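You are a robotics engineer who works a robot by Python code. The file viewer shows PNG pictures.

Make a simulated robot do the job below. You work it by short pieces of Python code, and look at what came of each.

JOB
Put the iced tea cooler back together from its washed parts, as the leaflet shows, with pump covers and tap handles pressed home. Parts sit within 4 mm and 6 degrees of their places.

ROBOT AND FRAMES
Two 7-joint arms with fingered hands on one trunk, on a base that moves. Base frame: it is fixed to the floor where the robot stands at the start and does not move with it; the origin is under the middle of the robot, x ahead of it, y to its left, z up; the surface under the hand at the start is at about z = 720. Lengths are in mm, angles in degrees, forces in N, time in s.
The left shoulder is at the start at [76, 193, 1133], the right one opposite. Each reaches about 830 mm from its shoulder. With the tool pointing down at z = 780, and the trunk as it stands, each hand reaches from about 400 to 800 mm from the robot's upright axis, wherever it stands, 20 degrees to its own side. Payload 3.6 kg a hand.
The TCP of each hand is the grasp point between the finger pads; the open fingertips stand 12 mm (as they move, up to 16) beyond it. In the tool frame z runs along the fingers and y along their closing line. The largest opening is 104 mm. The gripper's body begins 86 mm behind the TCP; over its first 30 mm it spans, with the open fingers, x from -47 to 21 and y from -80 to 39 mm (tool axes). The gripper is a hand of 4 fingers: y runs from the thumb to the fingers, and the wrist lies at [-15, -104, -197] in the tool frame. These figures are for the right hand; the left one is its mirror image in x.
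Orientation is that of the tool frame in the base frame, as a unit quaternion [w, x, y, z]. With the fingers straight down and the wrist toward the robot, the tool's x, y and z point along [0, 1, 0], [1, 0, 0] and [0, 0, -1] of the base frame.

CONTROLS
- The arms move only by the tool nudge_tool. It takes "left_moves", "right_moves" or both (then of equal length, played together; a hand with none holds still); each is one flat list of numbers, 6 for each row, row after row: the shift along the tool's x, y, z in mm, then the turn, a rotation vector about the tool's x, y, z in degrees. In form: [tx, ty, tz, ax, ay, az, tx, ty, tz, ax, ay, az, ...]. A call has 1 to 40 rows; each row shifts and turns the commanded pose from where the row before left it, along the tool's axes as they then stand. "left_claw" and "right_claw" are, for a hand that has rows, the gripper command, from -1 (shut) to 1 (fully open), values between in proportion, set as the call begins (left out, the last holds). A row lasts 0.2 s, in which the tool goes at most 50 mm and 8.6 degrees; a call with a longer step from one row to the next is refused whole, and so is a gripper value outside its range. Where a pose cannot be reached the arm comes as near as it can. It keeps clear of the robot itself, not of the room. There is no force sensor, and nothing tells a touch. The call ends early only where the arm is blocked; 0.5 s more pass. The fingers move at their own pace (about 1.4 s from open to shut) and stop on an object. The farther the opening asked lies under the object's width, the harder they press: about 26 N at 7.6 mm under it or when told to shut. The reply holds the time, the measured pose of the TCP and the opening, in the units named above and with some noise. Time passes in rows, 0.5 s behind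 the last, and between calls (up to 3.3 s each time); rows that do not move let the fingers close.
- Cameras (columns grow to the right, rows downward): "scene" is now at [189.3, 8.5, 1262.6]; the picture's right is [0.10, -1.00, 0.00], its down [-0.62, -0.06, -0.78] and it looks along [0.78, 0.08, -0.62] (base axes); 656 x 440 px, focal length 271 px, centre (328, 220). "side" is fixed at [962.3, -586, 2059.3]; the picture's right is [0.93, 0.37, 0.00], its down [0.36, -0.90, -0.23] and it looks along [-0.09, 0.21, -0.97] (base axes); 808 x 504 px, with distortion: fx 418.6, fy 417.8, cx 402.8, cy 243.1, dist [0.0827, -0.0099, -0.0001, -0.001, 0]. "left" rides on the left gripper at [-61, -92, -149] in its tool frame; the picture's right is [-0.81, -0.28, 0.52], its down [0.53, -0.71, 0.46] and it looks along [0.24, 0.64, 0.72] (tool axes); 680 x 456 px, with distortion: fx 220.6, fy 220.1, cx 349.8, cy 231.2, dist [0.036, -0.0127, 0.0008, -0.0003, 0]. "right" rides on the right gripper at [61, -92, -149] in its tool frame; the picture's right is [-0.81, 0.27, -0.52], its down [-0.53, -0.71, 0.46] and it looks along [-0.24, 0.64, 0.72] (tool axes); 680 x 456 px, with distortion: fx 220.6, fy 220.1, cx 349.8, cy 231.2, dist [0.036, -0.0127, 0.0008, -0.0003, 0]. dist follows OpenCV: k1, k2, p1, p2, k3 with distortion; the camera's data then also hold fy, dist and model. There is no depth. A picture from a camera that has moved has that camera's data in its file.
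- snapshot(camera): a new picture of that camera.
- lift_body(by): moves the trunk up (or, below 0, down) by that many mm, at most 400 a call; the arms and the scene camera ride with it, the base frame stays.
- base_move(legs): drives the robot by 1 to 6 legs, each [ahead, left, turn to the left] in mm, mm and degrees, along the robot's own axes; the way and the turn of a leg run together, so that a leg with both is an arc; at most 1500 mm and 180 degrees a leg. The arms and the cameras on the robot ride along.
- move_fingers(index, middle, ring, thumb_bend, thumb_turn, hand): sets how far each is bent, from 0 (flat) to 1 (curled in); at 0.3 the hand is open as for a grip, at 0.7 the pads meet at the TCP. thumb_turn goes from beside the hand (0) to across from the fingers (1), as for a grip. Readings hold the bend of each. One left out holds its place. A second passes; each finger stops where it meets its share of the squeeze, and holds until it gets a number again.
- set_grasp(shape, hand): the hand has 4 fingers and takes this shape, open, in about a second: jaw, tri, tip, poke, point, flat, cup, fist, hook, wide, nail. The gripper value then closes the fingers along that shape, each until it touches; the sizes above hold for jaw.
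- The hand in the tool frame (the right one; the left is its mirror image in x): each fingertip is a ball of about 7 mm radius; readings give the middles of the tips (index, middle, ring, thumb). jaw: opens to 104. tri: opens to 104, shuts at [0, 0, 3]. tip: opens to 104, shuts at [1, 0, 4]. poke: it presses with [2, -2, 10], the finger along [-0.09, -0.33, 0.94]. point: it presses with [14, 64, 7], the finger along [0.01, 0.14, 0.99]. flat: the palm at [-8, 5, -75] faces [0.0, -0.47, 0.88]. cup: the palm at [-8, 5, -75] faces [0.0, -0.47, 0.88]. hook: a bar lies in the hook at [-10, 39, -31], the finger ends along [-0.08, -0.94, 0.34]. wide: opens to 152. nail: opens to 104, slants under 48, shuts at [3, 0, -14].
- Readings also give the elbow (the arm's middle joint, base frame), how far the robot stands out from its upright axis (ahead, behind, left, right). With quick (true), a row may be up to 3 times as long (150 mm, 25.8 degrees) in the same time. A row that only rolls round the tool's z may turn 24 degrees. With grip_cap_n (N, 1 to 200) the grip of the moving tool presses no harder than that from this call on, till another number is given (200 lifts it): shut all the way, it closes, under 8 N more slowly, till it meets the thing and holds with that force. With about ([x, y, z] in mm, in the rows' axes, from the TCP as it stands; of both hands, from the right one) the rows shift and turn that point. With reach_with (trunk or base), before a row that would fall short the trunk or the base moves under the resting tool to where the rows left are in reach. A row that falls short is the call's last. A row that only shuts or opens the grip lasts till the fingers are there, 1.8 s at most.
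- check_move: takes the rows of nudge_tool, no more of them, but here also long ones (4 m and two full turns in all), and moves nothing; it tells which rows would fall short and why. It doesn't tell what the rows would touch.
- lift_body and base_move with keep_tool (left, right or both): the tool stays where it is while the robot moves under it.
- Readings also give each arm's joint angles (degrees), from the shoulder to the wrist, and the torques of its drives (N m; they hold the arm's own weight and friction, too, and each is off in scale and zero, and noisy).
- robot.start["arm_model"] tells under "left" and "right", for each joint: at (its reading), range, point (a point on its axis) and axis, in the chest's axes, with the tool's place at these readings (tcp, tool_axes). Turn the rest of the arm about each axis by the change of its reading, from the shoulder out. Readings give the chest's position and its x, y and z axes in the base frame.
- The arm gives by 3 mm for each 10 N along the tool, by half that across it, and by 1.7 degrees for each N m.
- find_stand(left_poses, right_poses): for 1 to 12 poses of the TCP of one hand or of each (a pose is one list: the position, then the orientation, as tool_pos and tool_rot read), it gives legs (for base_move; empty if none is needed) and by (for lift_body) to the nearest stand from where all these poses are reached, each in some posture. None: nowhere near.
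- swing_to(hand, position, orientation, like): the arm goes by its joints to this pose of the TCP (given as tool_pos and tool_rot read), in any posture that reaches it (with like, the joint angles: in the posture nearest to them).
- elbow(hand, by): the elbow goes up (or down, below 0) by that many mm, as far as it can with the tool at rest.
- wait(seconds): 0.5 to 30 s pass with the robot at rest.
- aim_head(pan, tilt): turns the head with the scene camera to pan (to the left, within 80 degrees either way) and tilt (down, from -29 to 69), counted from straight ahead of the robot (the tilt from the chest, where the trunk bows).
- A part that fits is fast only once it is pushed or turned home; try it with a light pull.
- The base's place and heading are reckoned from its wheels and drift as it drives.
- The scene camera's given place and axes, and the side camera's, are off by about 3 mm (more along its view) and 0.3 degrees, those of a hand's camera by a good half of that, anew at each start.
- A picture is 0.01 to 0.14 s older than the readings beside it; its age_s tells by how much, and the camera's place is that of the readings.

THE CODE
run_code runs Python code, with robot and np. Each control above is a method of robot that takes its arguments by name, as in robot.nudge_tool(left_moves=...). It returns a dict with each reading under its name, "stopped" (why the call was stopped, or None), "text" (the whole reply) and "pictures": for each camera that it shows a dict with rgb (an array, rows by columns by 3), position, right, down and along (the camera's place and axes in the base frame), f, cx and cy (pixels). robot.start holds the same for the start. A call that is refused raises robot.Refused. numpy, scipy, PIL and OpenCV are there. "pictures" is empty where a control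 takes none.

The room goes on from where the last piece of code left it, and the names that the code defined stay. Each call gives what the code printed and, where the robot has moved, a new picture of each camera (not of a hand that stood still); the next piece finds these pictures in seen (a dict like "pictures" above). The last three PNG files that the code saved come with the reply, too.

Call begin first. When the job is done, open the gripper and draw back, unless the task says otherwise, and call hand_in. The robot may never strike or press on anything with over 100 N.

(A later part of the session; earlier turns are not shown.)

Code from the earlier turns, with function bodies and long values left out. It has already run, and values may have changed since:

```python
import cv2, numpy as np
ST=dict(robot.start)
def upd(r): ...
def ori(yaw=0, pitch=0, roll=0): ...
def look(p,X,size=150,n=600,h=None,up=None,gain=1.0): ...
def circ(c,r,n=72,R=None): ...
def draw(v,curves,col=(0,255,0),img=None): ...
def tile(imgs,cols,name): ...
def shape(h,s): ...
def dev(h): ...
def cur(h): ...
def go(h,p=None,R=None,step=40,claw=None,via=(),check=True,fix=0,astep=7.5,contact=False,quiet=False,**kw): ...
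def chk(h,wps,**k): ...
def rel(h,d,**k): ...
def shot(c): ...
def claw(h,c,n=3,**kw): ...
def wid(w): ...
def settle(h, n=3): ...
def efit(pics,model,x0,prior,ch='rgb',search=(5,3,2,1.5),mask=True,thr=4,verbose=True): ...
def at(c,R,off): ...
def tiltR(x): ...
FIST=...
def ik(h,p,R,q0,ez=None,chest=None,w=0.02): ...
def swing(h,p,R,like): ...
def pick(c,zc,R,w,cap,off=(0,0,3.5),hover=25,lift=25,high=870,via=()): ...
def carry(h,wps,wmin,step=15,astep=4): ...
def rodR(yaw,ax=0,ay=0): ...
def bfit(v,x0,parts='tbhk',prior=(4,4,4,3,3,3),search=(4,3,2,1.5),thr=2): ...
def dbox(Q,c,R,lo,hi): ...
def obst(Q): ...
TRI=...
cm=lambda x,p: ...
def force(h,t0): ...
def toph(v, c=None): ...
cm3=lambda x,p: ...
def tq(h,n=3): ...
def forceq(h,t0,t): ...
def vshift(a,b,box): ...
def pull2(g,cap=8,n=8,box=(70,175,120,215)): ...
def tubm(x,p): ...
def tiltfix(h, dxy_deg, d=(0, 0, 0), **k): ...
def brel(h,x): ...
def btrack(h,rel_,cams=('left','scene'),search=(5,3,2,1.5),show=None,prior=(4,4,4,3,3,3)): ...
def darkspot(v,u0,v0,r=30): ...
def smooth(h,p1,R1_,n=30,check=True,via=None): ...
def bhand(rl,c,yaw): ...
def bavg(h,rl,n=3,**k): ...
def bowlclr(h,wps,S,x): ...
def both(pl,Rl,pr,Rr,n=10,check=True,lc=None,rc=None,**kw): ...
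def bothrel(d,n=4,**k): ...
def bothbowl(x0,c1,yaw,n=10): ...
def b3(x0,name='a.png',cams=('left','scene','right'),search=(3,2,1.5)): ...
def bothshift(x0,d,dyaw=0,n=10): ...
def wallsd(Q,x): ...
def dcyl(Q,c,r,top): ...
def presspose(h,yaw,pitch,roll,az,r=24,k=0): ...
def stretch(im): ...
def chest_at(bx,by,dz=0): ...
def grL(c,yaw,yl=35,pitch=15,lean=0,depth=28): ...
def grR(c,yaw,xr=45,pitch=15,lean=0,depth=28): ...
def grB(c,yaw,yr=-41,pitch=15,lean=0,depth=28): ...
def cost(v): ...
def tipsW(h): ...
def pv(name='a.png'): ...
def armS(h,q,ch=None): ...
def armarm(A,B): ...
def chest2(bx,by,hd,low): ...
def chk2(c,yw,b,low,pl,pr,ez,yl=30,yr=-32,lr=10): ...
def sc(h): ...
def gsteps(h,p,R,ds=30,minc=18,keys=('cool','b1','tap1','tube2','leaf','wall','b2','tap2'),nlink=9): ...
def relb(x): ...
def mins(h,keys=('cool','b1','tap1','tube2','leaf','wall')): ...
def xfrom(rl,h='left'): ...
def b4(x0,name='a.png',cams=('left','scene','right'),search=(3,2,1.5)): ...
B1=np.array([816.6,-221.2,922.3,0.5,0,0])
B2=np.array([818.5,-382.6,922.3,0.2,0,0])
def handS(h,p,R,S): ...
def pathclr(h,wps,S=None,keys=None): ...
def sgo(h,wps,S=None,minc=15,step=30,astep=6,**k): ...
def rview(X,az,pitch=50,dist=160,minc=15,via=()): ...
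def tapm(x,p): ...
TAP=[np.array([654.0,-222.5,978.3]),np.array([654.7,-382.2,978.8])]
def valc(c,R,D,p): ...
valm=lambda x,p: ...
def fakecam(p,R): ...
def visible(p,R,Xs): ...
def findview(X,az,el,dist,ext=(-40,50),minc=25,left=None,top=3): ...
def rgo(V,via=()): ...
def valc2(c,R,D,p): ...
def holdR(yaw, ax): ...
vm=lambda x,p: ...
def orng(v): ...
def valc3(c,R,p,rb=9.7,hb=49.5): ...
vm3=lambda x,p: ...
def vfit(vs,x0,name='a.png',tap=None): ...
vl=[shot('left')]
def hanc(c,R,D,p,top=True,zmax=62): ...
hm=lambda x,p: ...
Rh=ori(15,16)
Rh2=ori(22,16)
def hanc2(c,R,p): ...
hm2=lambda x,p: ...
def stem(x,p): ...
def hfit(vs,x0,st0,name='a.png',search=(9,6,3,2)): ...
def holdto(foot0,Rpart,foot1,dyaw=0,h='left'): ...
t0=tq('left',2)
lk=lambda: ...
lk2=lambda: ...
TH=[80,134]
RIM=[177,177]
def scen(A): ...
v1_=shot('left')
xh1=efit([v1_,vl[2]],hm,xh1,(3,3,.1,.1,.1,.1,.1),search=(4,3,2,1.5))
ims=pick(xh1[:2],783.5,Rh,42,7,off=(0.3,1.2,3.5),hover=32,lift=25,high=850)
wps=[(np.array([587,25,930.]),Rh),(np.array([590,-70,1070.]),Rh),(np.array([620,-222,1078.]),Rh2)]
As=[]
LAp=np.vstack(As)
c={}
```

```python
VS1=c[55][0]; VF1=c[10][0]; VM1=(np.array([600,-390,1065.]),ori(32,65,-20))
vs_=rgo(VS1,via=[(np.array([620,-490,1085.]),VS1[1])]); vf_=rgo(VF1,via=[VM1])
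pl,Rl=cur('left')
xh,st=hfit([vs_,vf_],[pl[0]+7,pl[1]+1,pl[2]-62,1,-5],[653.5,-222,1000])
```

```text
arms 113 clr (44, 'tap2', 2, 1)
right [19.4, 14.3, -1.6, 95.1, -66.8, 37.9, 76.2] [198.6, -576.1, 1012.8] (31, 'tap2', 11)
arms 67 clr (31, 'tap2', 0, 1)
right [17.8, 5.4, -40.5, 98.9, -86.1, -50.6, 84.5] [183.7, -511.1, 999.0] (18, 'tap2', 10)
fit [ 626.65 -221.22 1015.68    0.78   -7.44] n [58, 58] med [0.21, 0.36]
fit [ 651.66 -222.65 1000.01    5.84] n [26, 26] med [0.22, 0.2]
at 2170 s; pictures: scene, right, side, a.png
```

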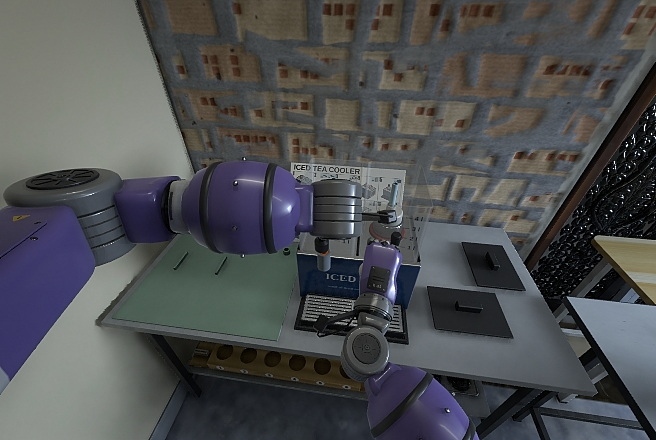

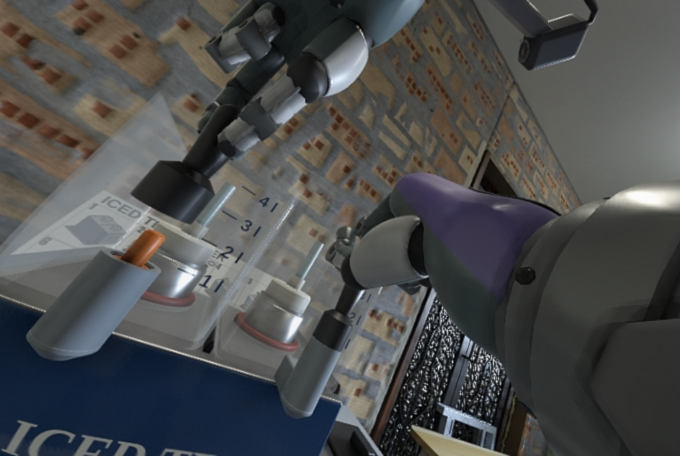

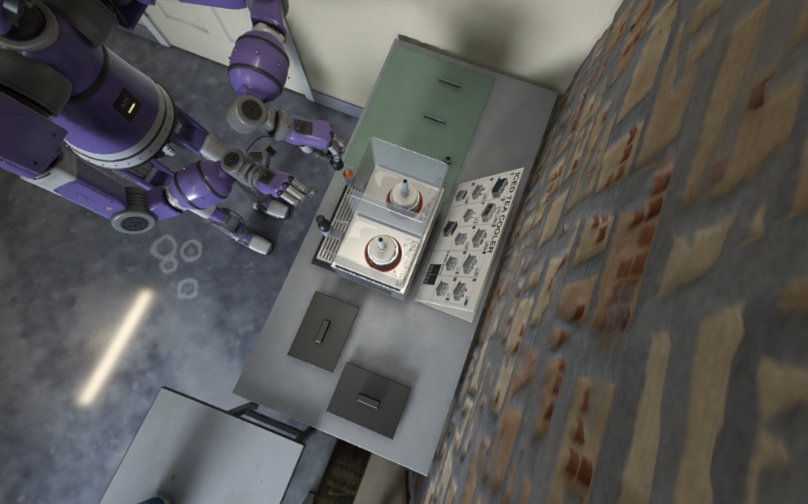

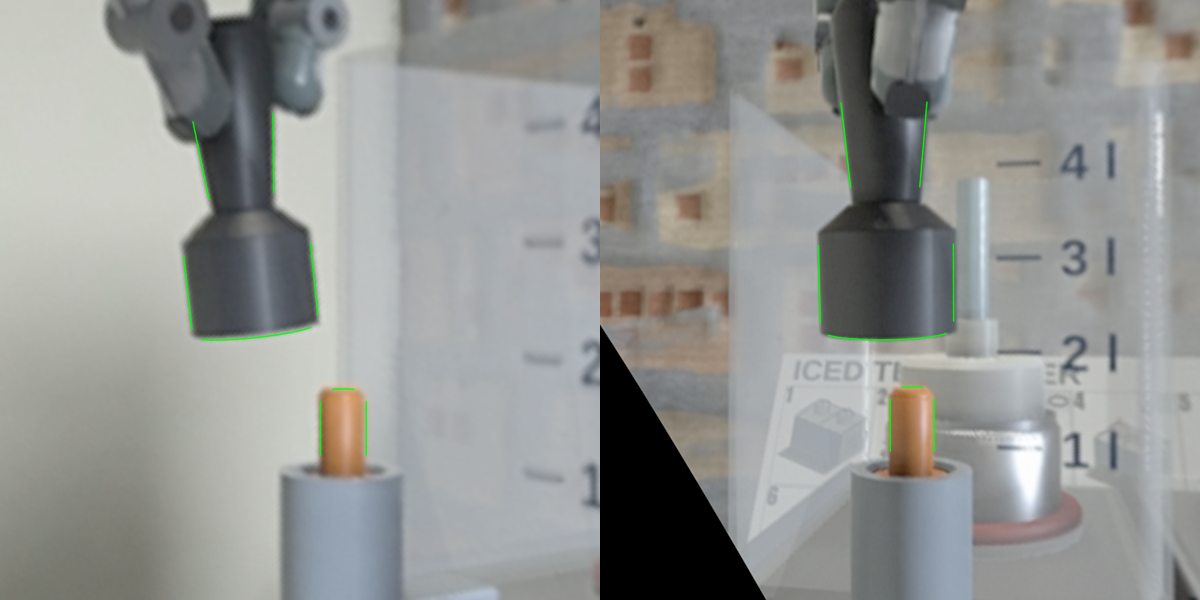

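```python
p1,R1=holdto(xh[:3],tiltR(xh),[st[0],st[1],1014],10); print(p1,R1[:,2],chk('left',[(p1,R1),(p1-[0,0,40],R1)])[:30])
print(armarm(handS('left',p1-[0,0,42],R1,TRI),handS('right',*cur('right'),FIST)))
go('left',p1,R1,step=5,astep=2,quiet=True); rel('left',[0,0,-8.5],step=3,quiet=True); settle('left',2); settle('right',1)
vf_=shot('right'); vs_=rgo(VS1,via=[VM1])
xh,st=hfit([vs_,vf_],[st[0],st[1],1006,0,0],st,search=(5,3,2)); print(xh[:3]-st[:3],ST['left_joint angles'])
print(armarm(handS('left',p1-[0,0,42],R1,TRI),handS('right',*cur('right'),FIST)))
```

```text
[ 653.72 -223.3  1075.68] [ 0.11  0.11 -0.99] every row is in reach
left fin
(39, (10, 2))
arms 69 clr (31, 'tap2', 0, 0)
right [47.5, 52.0, -64.9, 94.9, -126.0, -31.7, 168.0] [258.5, -726.6, 1146.0] (32, 'tap2', 11)
fit [ 652.56 -222.4  1005.6     0.72    0.03] n [58, 57] med [0.19, 0.4]
fit [ 651.93 -222.67  999.75    5.82] n [26, 26] med [0.22, 0.16]
[0.63 0.27 5.85] [88.9, 21.2, -86.4, 90.4, 35.2, -99.0, 96.0]
(59, (16, 0))
at 2181 s; pictures: scene, right, left, side, a.png
```

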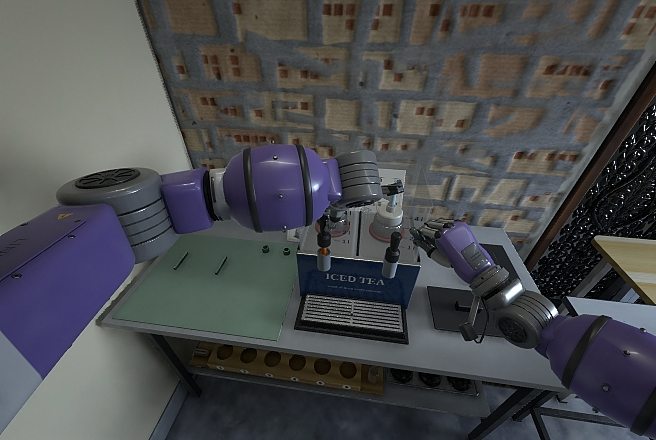

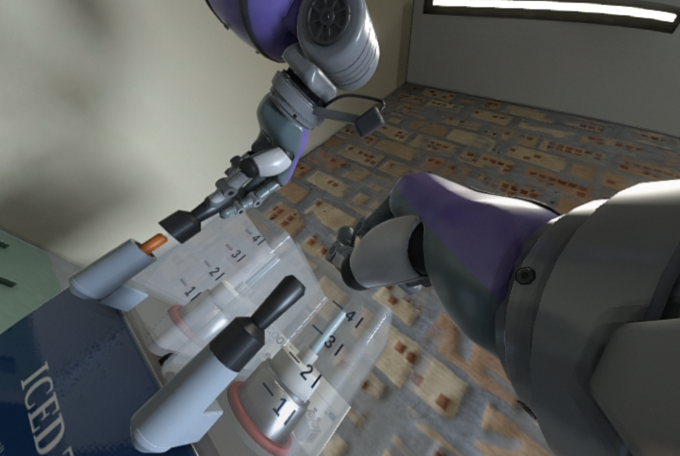

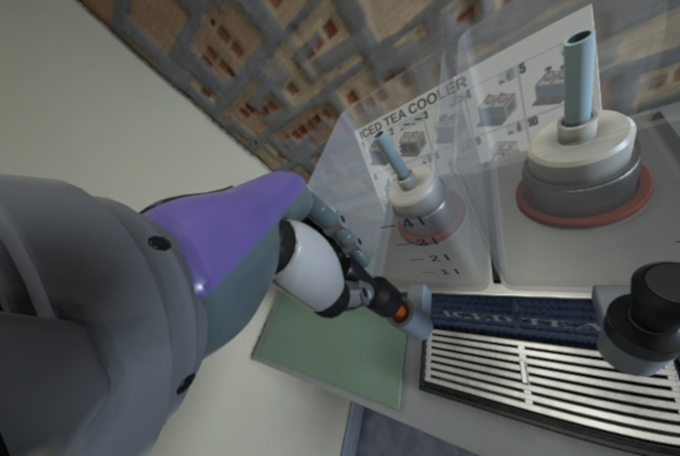

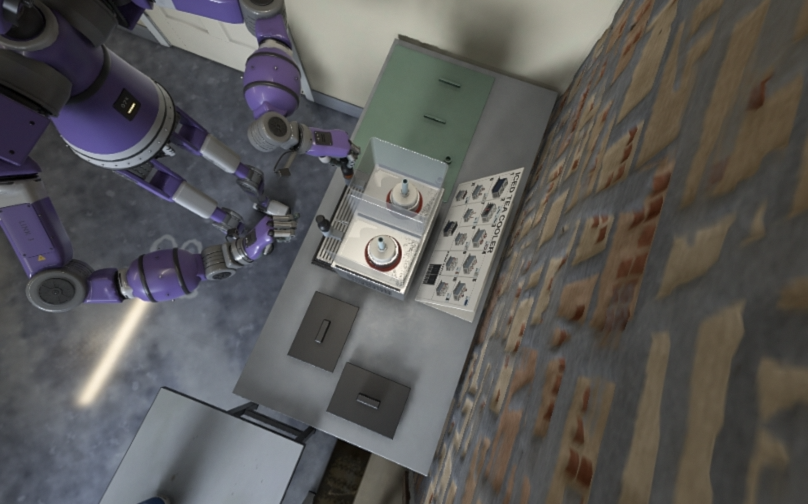

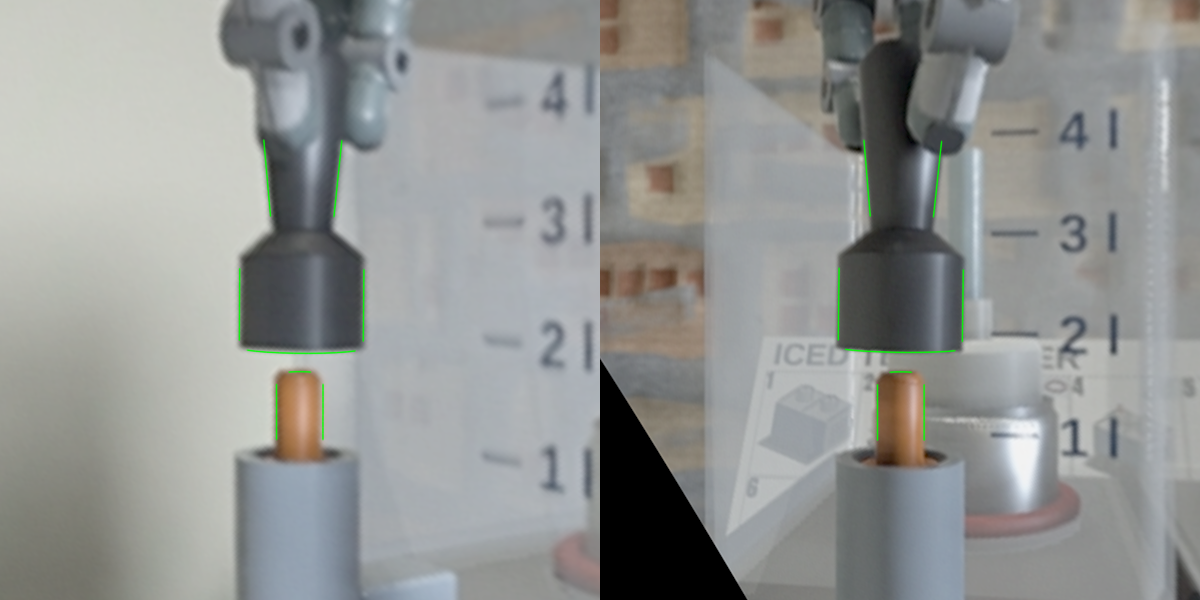

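```python
rel('left',[-0.6,-0.2,0],step=2,quiet=True)
t0=tq('left',2); ims=[]; lk=lambda: look(shot('right'),[653,-222,990],100,450,gain=1.5); z0=cur('left')[0][2]
for d in([0,0,-8],[0,0.3,-6],[0,0.3,-6],[0,0,-4],[0,0,-2],[0,0,-2],[0,0,-2],[0,0,-2],[0,0,-1.5],[0,0,-1.5]):
    rel('left',d,step=2,contact=True,check=False,quiet=True); upd(robot.wait(seconds=0.5)); F=force('left',t0); dz=z0-cur('left')[0][2]
    print(round(dz,1),dev('left')[0],F,ST['left_gripper_width']); ims.append(lk())
    if np.linalg.norm(F)>(3.0 if dz<22 else 5.3): break
tile(ims[-8:],4,'a.png')
```

```text
8.0 [-0.72  0.6   0.02] [ 0.25  0.18 -0.44] 13.8
14.0 [-0.24 -0.6  -0.78] [ 0.37 -0.06 -0.51] 13.8
20.0 [-0.14 -1.21 -0.88] [ 0.45  0.02 -0.98] 13.8
24.0 [ 0.19  0.69 -0.78] [ 0.24 -0.25 -0.67] 13.8
26.0 [-0.84 -0.69  0.02] [ 0.38 -0.33 -0.58] 13.8
28.0 [-0.82  0.41  0.72] [-0.6   0.06  2.21] 14.4
30.0 [-0.42  0.3   2.22] [-1.54  0.85  3.63] 14.5
32.0 [ 0.36 -0.71  2.92] [-1.72  0.67  5.05] 14.7
at 2192 s; pictures: scene, left, side, a.png
```

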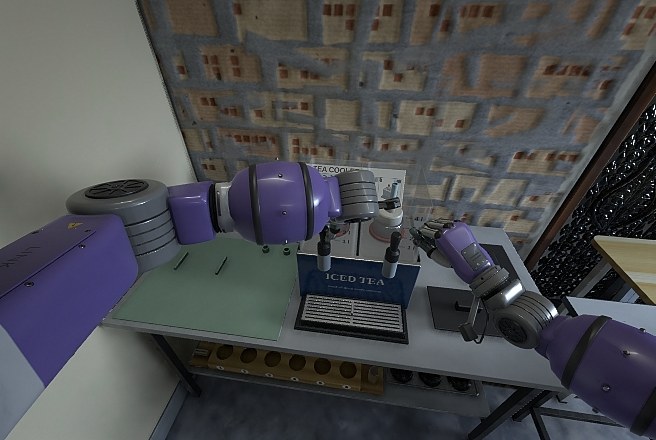

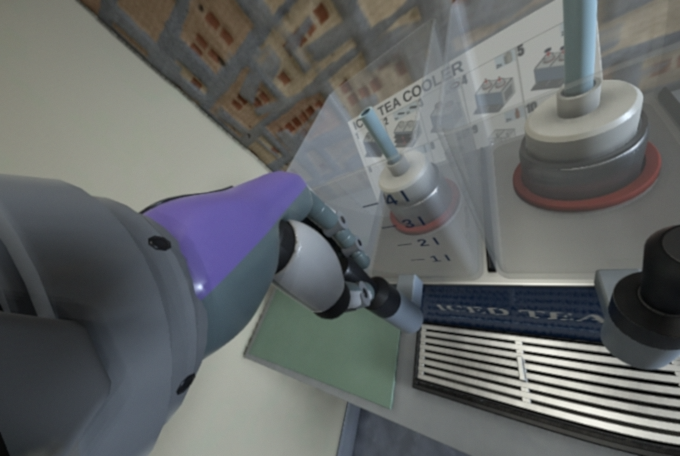

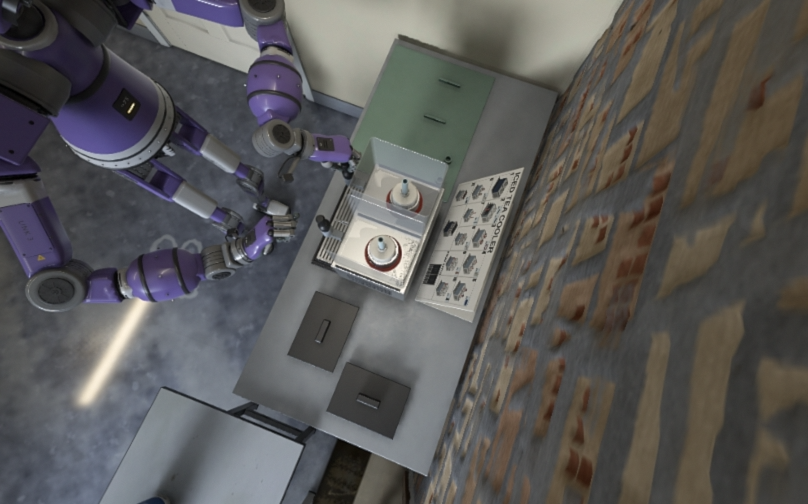

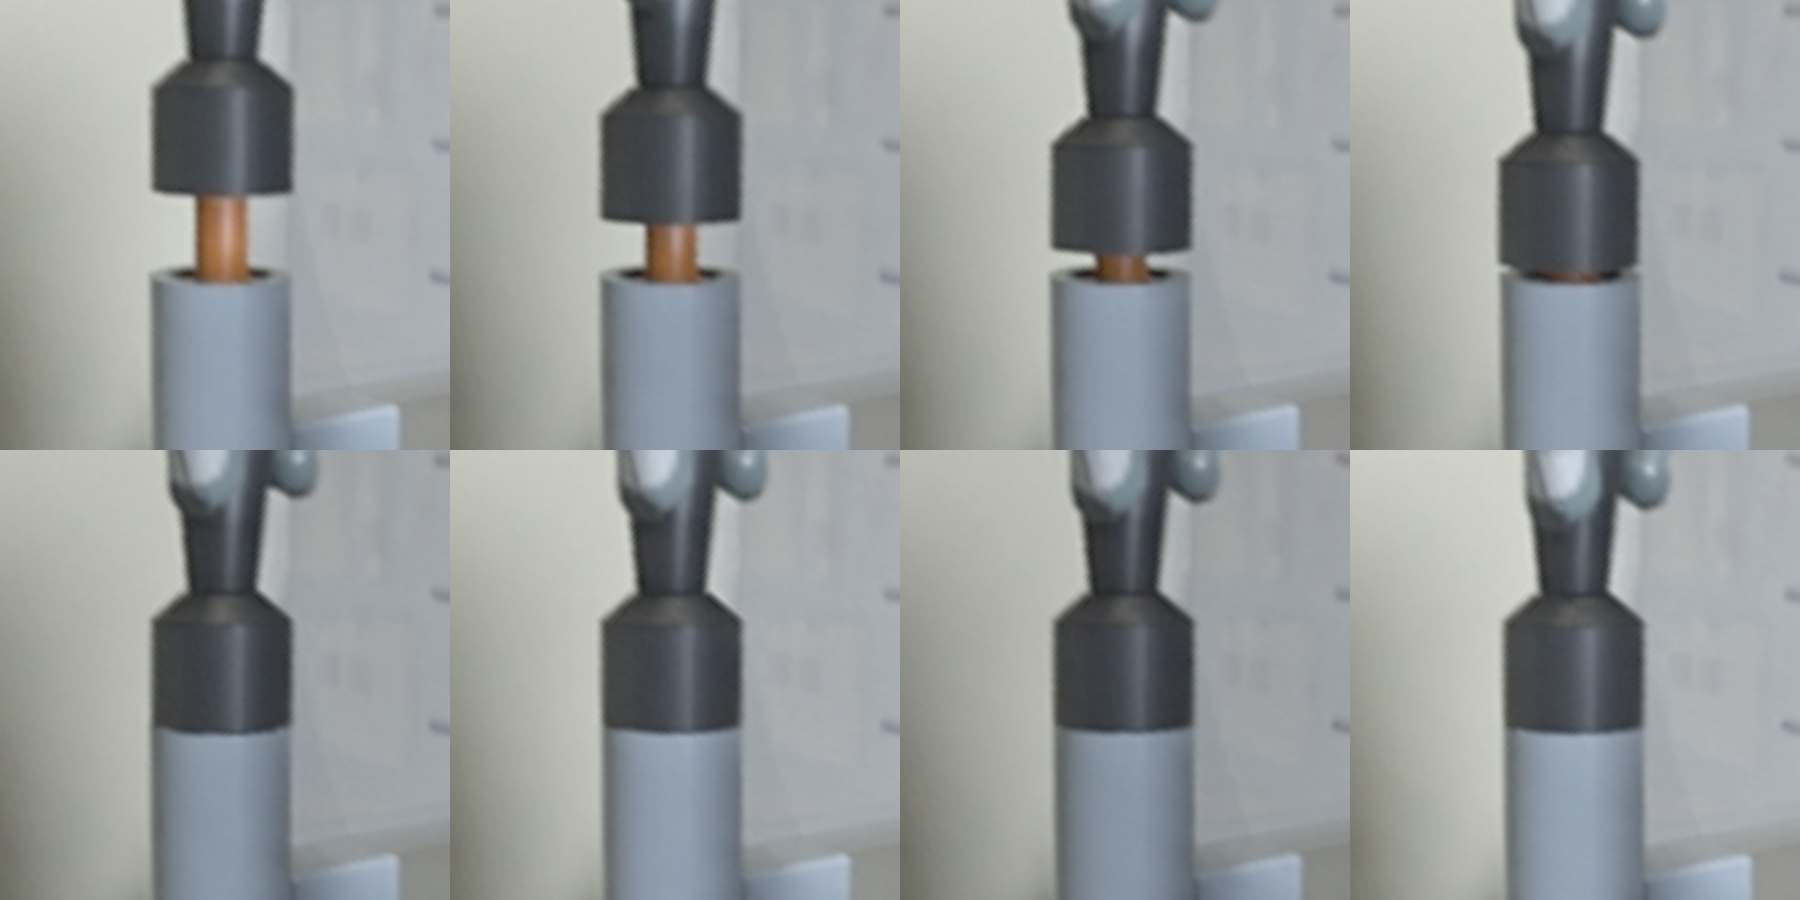

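```python
lk=lambda: look(shot('right'),[653,-222,975],90,450,gain=1.5)
ims=[lk()]
for dz in(4.5,1.5,1.5,1.2,1.2,1.2):
    rel('left',[0,0,dz],step=2,contact=True,check=False,quiet=True); upd(robot.wait(seconds=0.5)); F=force('left',t0)
    print(cur('left')[0],dev('left')[0],F,ST['left_gripper_width']); ims.append(lk())
    if F[2]<-2.6: break
for im in ims: im['rgb'][225,:130]=(255,0,0); im['rgb'][225,-130:]=(255,0,0)
tile(ims,4,'a.png')
```

```text
[ 654.09 -223.53 1039.77] [-0.43 -0.4   0.02] [-1.06 -0.52 -0.99] 13.3
[ 654.09 -223.53 1041.27] [-0.33 -0.4  -1.28] [-1.5  -0.6  -1.99] 13.2
[ 654.09 -223.53 1042.77] [ 0.16 -1.01 -1.08] [ 0.05 -0.79 -3.31] 13.1
at 2195 s; pictures: scene, side, a.png
```

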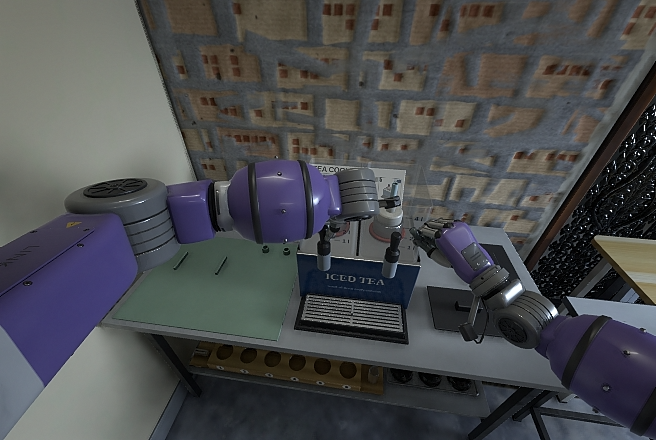

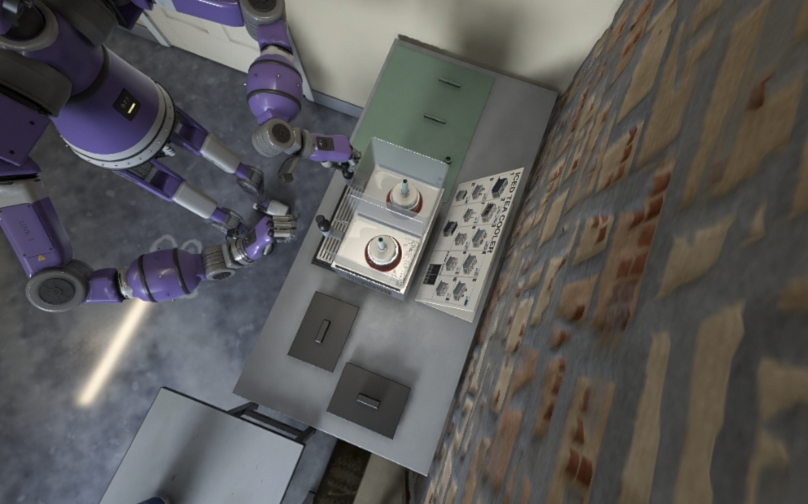

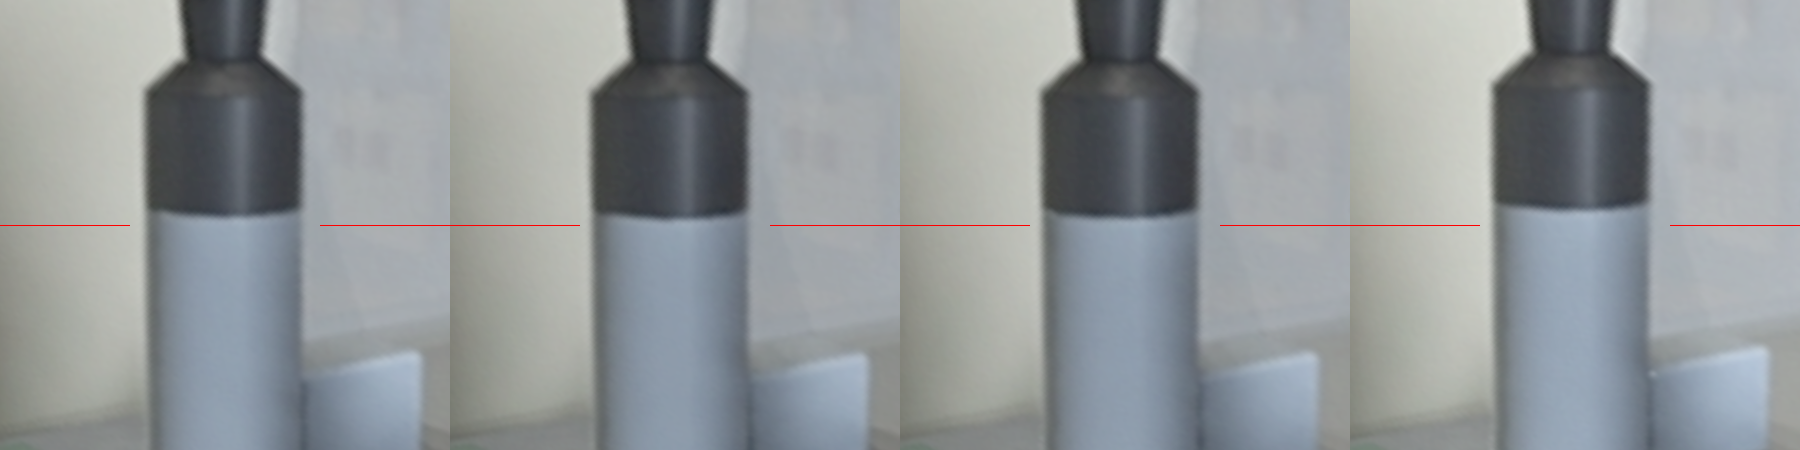

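```python
rel('left',[0,0,-7],step=2,contact=True,check=False,quiet=True); upd(robot.wait(seconds=1)); print(force('left',t0)); ims=[lk()]
rel('left',[0,0,3.3],step=2,contact=True,check=False,quiet=True); upd(robot.wait(seconds=0.5)); print(force('left',t0))
claw('left',wid(30),6,contact=True); print(ST['left_gripper_width'],ST['left_fingertips'],force('left',t0))
lk2=lambda: look(shot('right'),[653,-222,1020],140,450,gain=1.5)
ims.append(lk2())
rel('left',[-0.8,-0.5,35],step=4,contact=True,quiet=True); ims.append(lk2())
rel('left',[-30,10,20],step=12,quiet=True); ims.append(lk2())
tile(ims,4,'a.png'); TH[0]=134
```

```text
[ 0.56 -1.47  2.95]
[ 1.1  -2.89 -0.63]
30.5 [[-8.9, 22.5, 4.0], [9.1, 21.2, 4.1], [25.2, -6.8, -56.1], [-0.8, -22.9, 2.8]] [ 0.05 -0.   -0.49]
at 2204 s; pictures: scene, left, side, a.png
```

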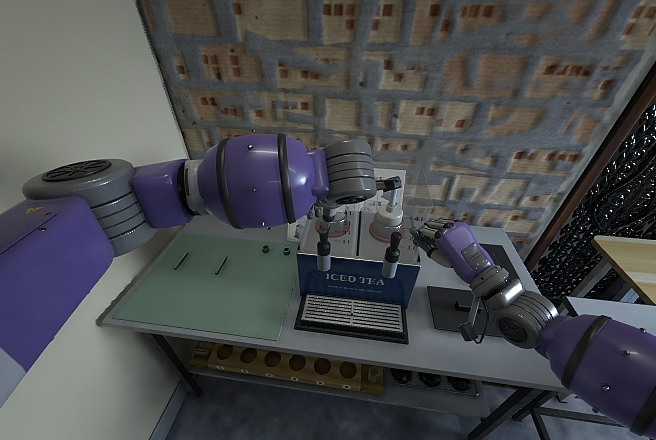

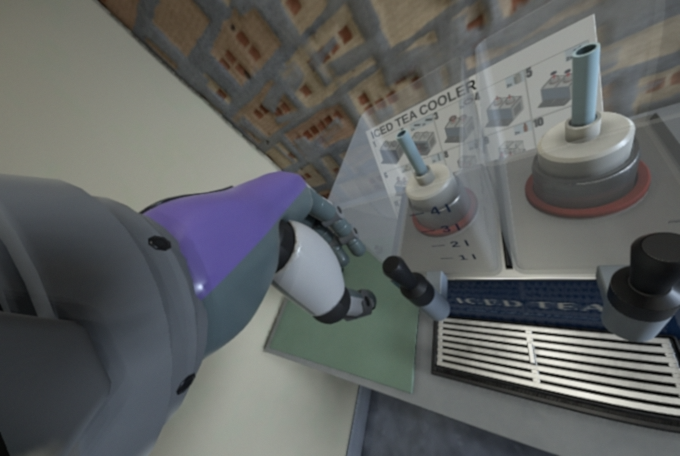

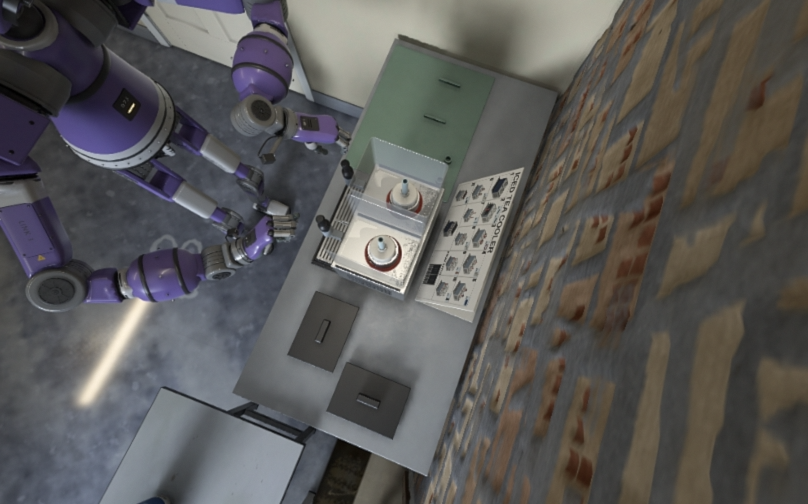

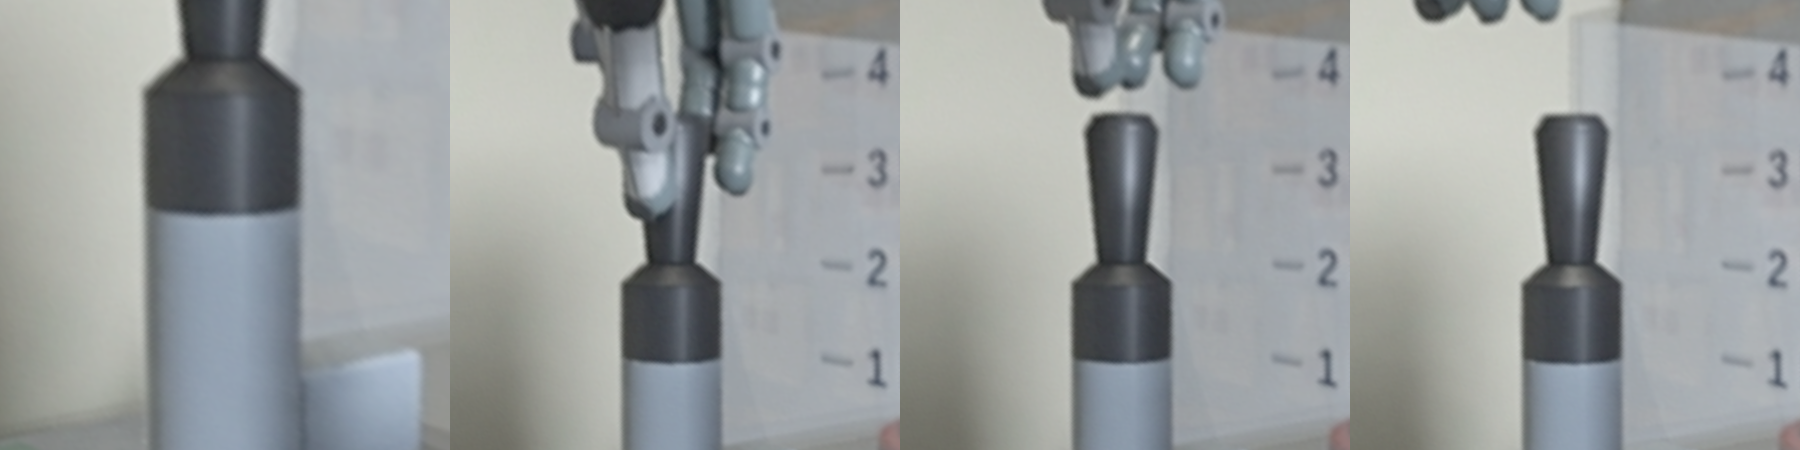

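```python
claw('left',-1,8,grip_cap_n=20); print(ST['left_fingertips'])
def toppress(c,R,Fm=5.0):
    g=at([c[0],c[1],1055.5],R,(0.3,0,10.5))
    go('left',[g[0],g[1],cur('left')[0][2]],R,step=15,quiet=True); go('left',g+[0,0,6],R,step=6,quiet=True); t0=tq('left',2); ims=[lk2()]; d=0
    while d<20:
        rel('left',[0,0,-1.5],step=1.5,contact=True,check=False,quiet=True); d+=1.5; F=force('left',t0); print(d,F,end='; ')
        if F[2]>Fm or np.linalg.norm(F)>Fm+1.5: break
    upd(robot.wait(seconds=0.5)); ims.append(lk2()); rel('left',[0,0,d+22],step=4,contact=True,check=False,quiet=True); ims.append(lk2()); print()
    return ims
i1=toppress([653.0,-222.9],ori(25,6))
tile(i1,3,'a.png')
```

```text
[[-5.3, 3.6, 4.2], [8.6, 1.5, 2.4], [24.6, -4.8, -66.0], [0.6, -4.1, 1.8]]
1.5 [-0.69  0.06  0.92]; 3.0 [-0.38  0.46  0.48]; 4.5 [-0.08  0.13 -0.04]; 6.0 [-1.54  0.92  2.23]; 7.5 [-0.43  1.29  4.57]; 9.0 [1.7  1.07 5.62];
at 2215 s; pictures: scene, left, side, a.png
```

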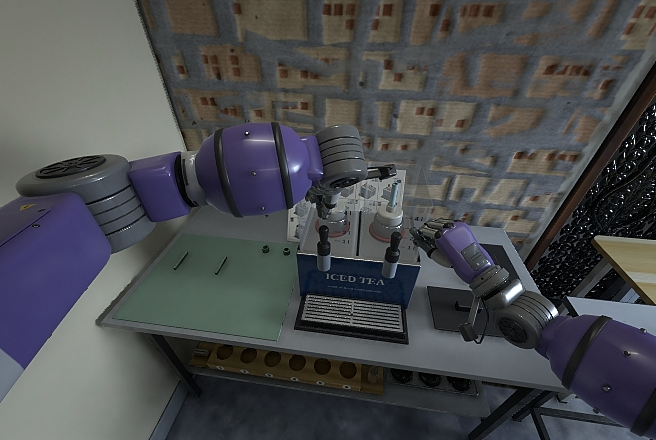

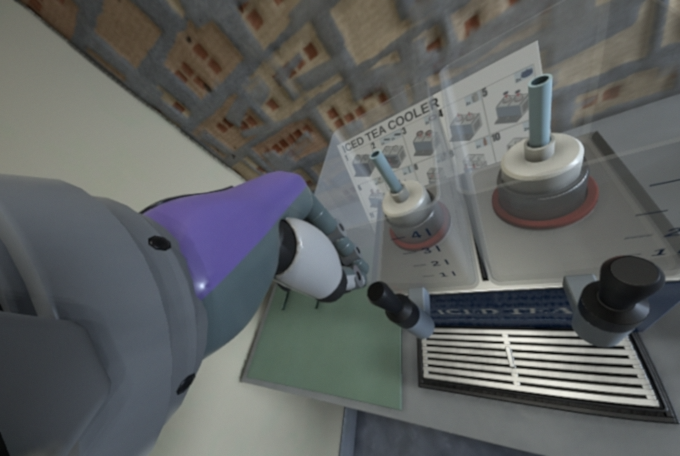

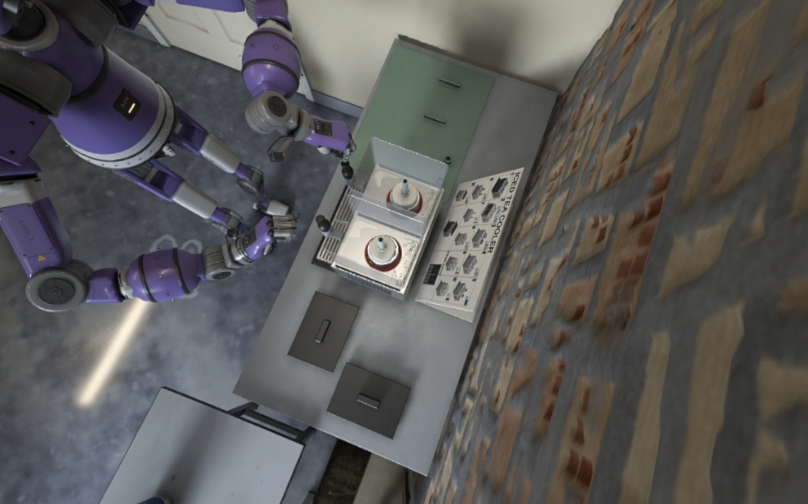

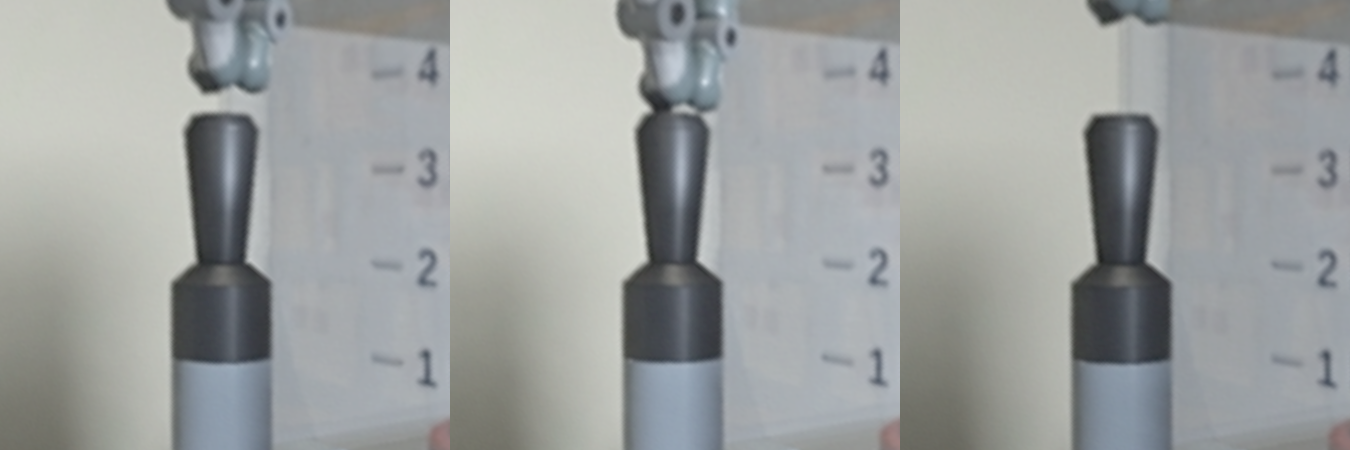

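```python
wps=[(np.array([620,-520,1120.]),ori(60,60,-35)),(np.array([600,-720,1180.]),ori(10,45,-10))]
print(chk('right',wps)[:150]); sgo('right',wps,FIST)
q,e,el=ik('right',np.array([620,-730,1180.]),ori(5,35),np.array([40,40,-25,110,15,-60,40.])); print(q,e)
if abs(ST['right_joint angles'][4]-q[4])>70: swing('right',np.array([620,-730,1180.]),ori(5,35),q)
```

```text
every row is in reach
right fingertips at the last pose, as now bent (base frame): [[564.0, -703.0, 1217.0], [564.0, -718.0, 1217.0], [559.0, -734.0, 
clr (51, 'tap2', 2, 0)
!! deviation [-0.95  1.49  4.4 ] [-0.28  0.15  0.23]
right [32.6, 98.1, -39.7, 116.3, -25.4, -22.1, 112.0] [133.2, -813.1, 1338.0] (272, 'b2', 9)
[ 19.5   56.43  14.52 106.02  58.63 -48.79   1.94] 0.0
swing None [10.4, 74.8, 8.2, 106.6, 60.3, -32.1, 17.7] [149.6, -802.5, 1226.2]
at 2220 s; pictures: scene, right, side
```

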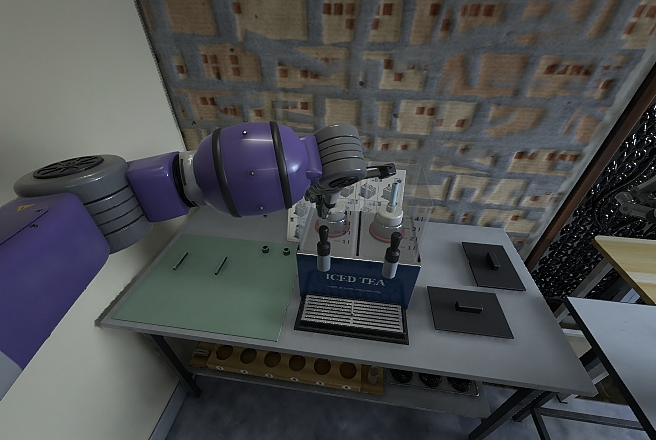

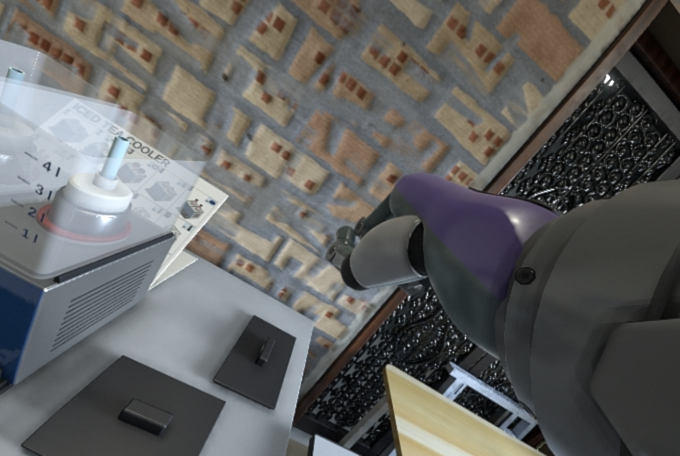

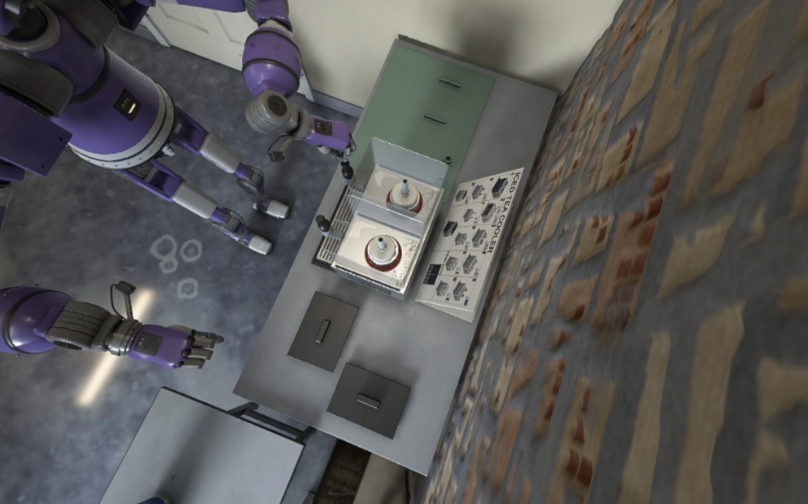

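```python
print(ST['right_joint angles'],cur('right')[0])
assert cur('right')[0][1]<-650
lk2=lambda: look(shot('left'),[654,-382,1030],140,450,gain=1.5)
rel('left',[-5,0,12],step=8,quiet=True)
i2=toppress([654.3,-382.3],ori(22,6))
tile(i2,3,'a.png')
sgo('left',[(np.array([615,-340,1115.]),ori(10,15)),(np.array([600,-100,1120.]),ori(-10,35))],minc=8)
```

```text
[10.4, 74.8, 8.2, 106.6, 60.3, -32.1, 17.7] [ 619.09 -728.84 1180.9 ]
1.5 [-0.82  0.13  0.76]; 3.0 [-1.12  0.38  1.19]; 4.5 [-0.84  0.26  0.57]; 6.0 [-0.1   0.35  1.72]; 7.5 [-0.08  0.76  3.5 ]; 9.0 [-0.22  0.54  5.64]; 
clr (-3, 'b2', 0, 0)
Traceback (most recent call last):
  File "code282", line 7, in <module>
    sgo('left',[(np.array([615,-340,1115.]),ori(10,15)),(np.array([600,-100,1120.]),ori(-10,35))],minc=8)
    ~~~^^^^^^^^^^^^^^^^^^^^^^^^^^^^^^^^^^^^^^^^^^^^^^^^^^^^^^^^^^^^^^^^^^^^^^^^^^^^^^^^^^^^^^^^^^^^^^^^^^
  File "code237", line 18, in sgo
    if c[0]<minc: raise RuntimeError('too close')
                  ^^^^^^^^^^^^^^^^^^^^^^^^^^^^^^^
RuntimeError: too close
at 2231 s; pictures: scene, left, side, a.png
```

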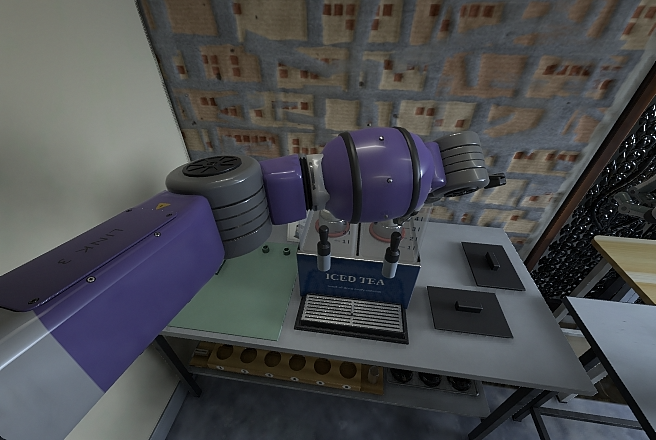

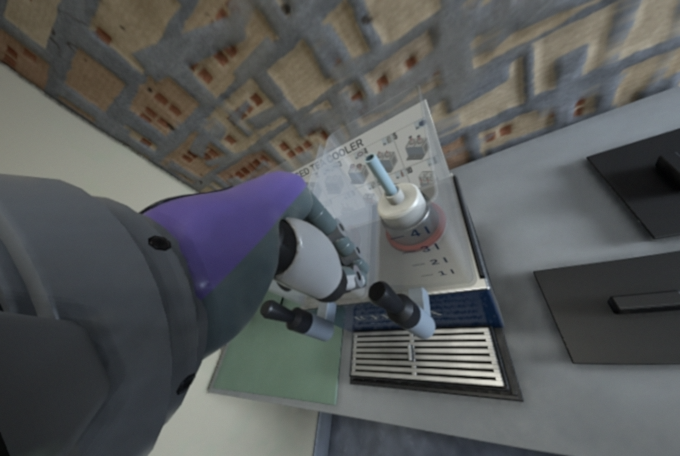

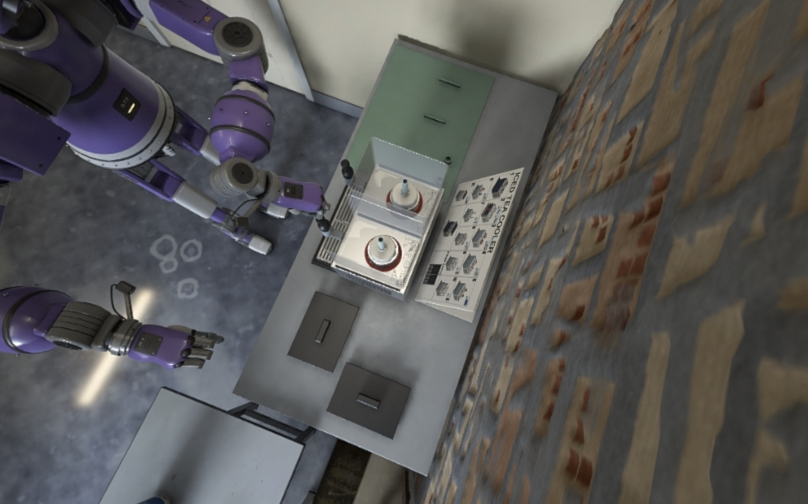

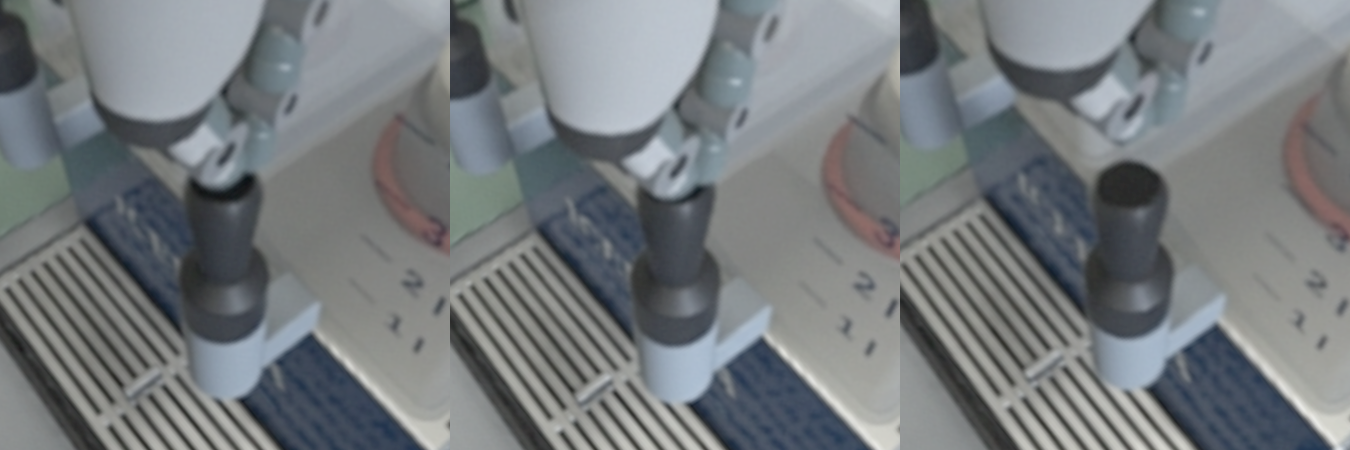

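```python
rel('left',[-35,10,25],step=12,quiet=True)
shape('left','fist'); upd(robot.wait(seconds=1))
sgo('left',[(np.array([680,-290,1190.]),ori(5,20)),(np.array([790,-210,1200.]),ori(0,15))],FIST); settle('left',2)
t1=shot('left')
sgo('left',[(np.array([800,-140,1200.]),ori(-25,25))],FIST); settle('left',2); t2=shot('left')
sc_=shot('scene'); rr=shot('right')
def gm(x,p): return [circ(np.array([x[0],x[1],926]),x[2],n=40)]
out=[]
for B in(B1,B2):
    x,m=bfit([t1,t2,sc_,rr],B,search=(3,2,1.5),prior=(3,3,1,2,0.3,0.3))
    out+=[draw(look(v,[x[0],x[1],930],190,450,gain=1.3,up=[1,0,0]),[circ(x[:3]+[0,0,1.5],53.4,n=60)]) for v in(t1,t2)]
tile(out,4,'a.png')
```

```text
clr (61, 'b2', 0, 0)
left [100.7, 22.7, -80.5, 66.0, 49.5, -62.0, 49.5] [405.3, -13.8, 1316.1] (78, 'b1', 11)
clr (113, 'b1', 0, 0)
left [94.4, 36.0, -73.3, 62.9, 79.6, -38.3, 0.5] [372.2, 52.1, 1289.2] (76, 'b1', 11)
fit [ 817.43 -220.77  921.66    0.15   -0.47   -0.42] n [76, 89, 109, 58] med [0.46, 0.4, 0.51, 0.45]
fit [ 818.27 -380.99  922.35    1.12   -0.08    0.26] n [68, 79, 119, 95] med [0.43, 0.63, 0.5, 0.33]
at 2243 s; pictures: scene, left, side, a.png
```

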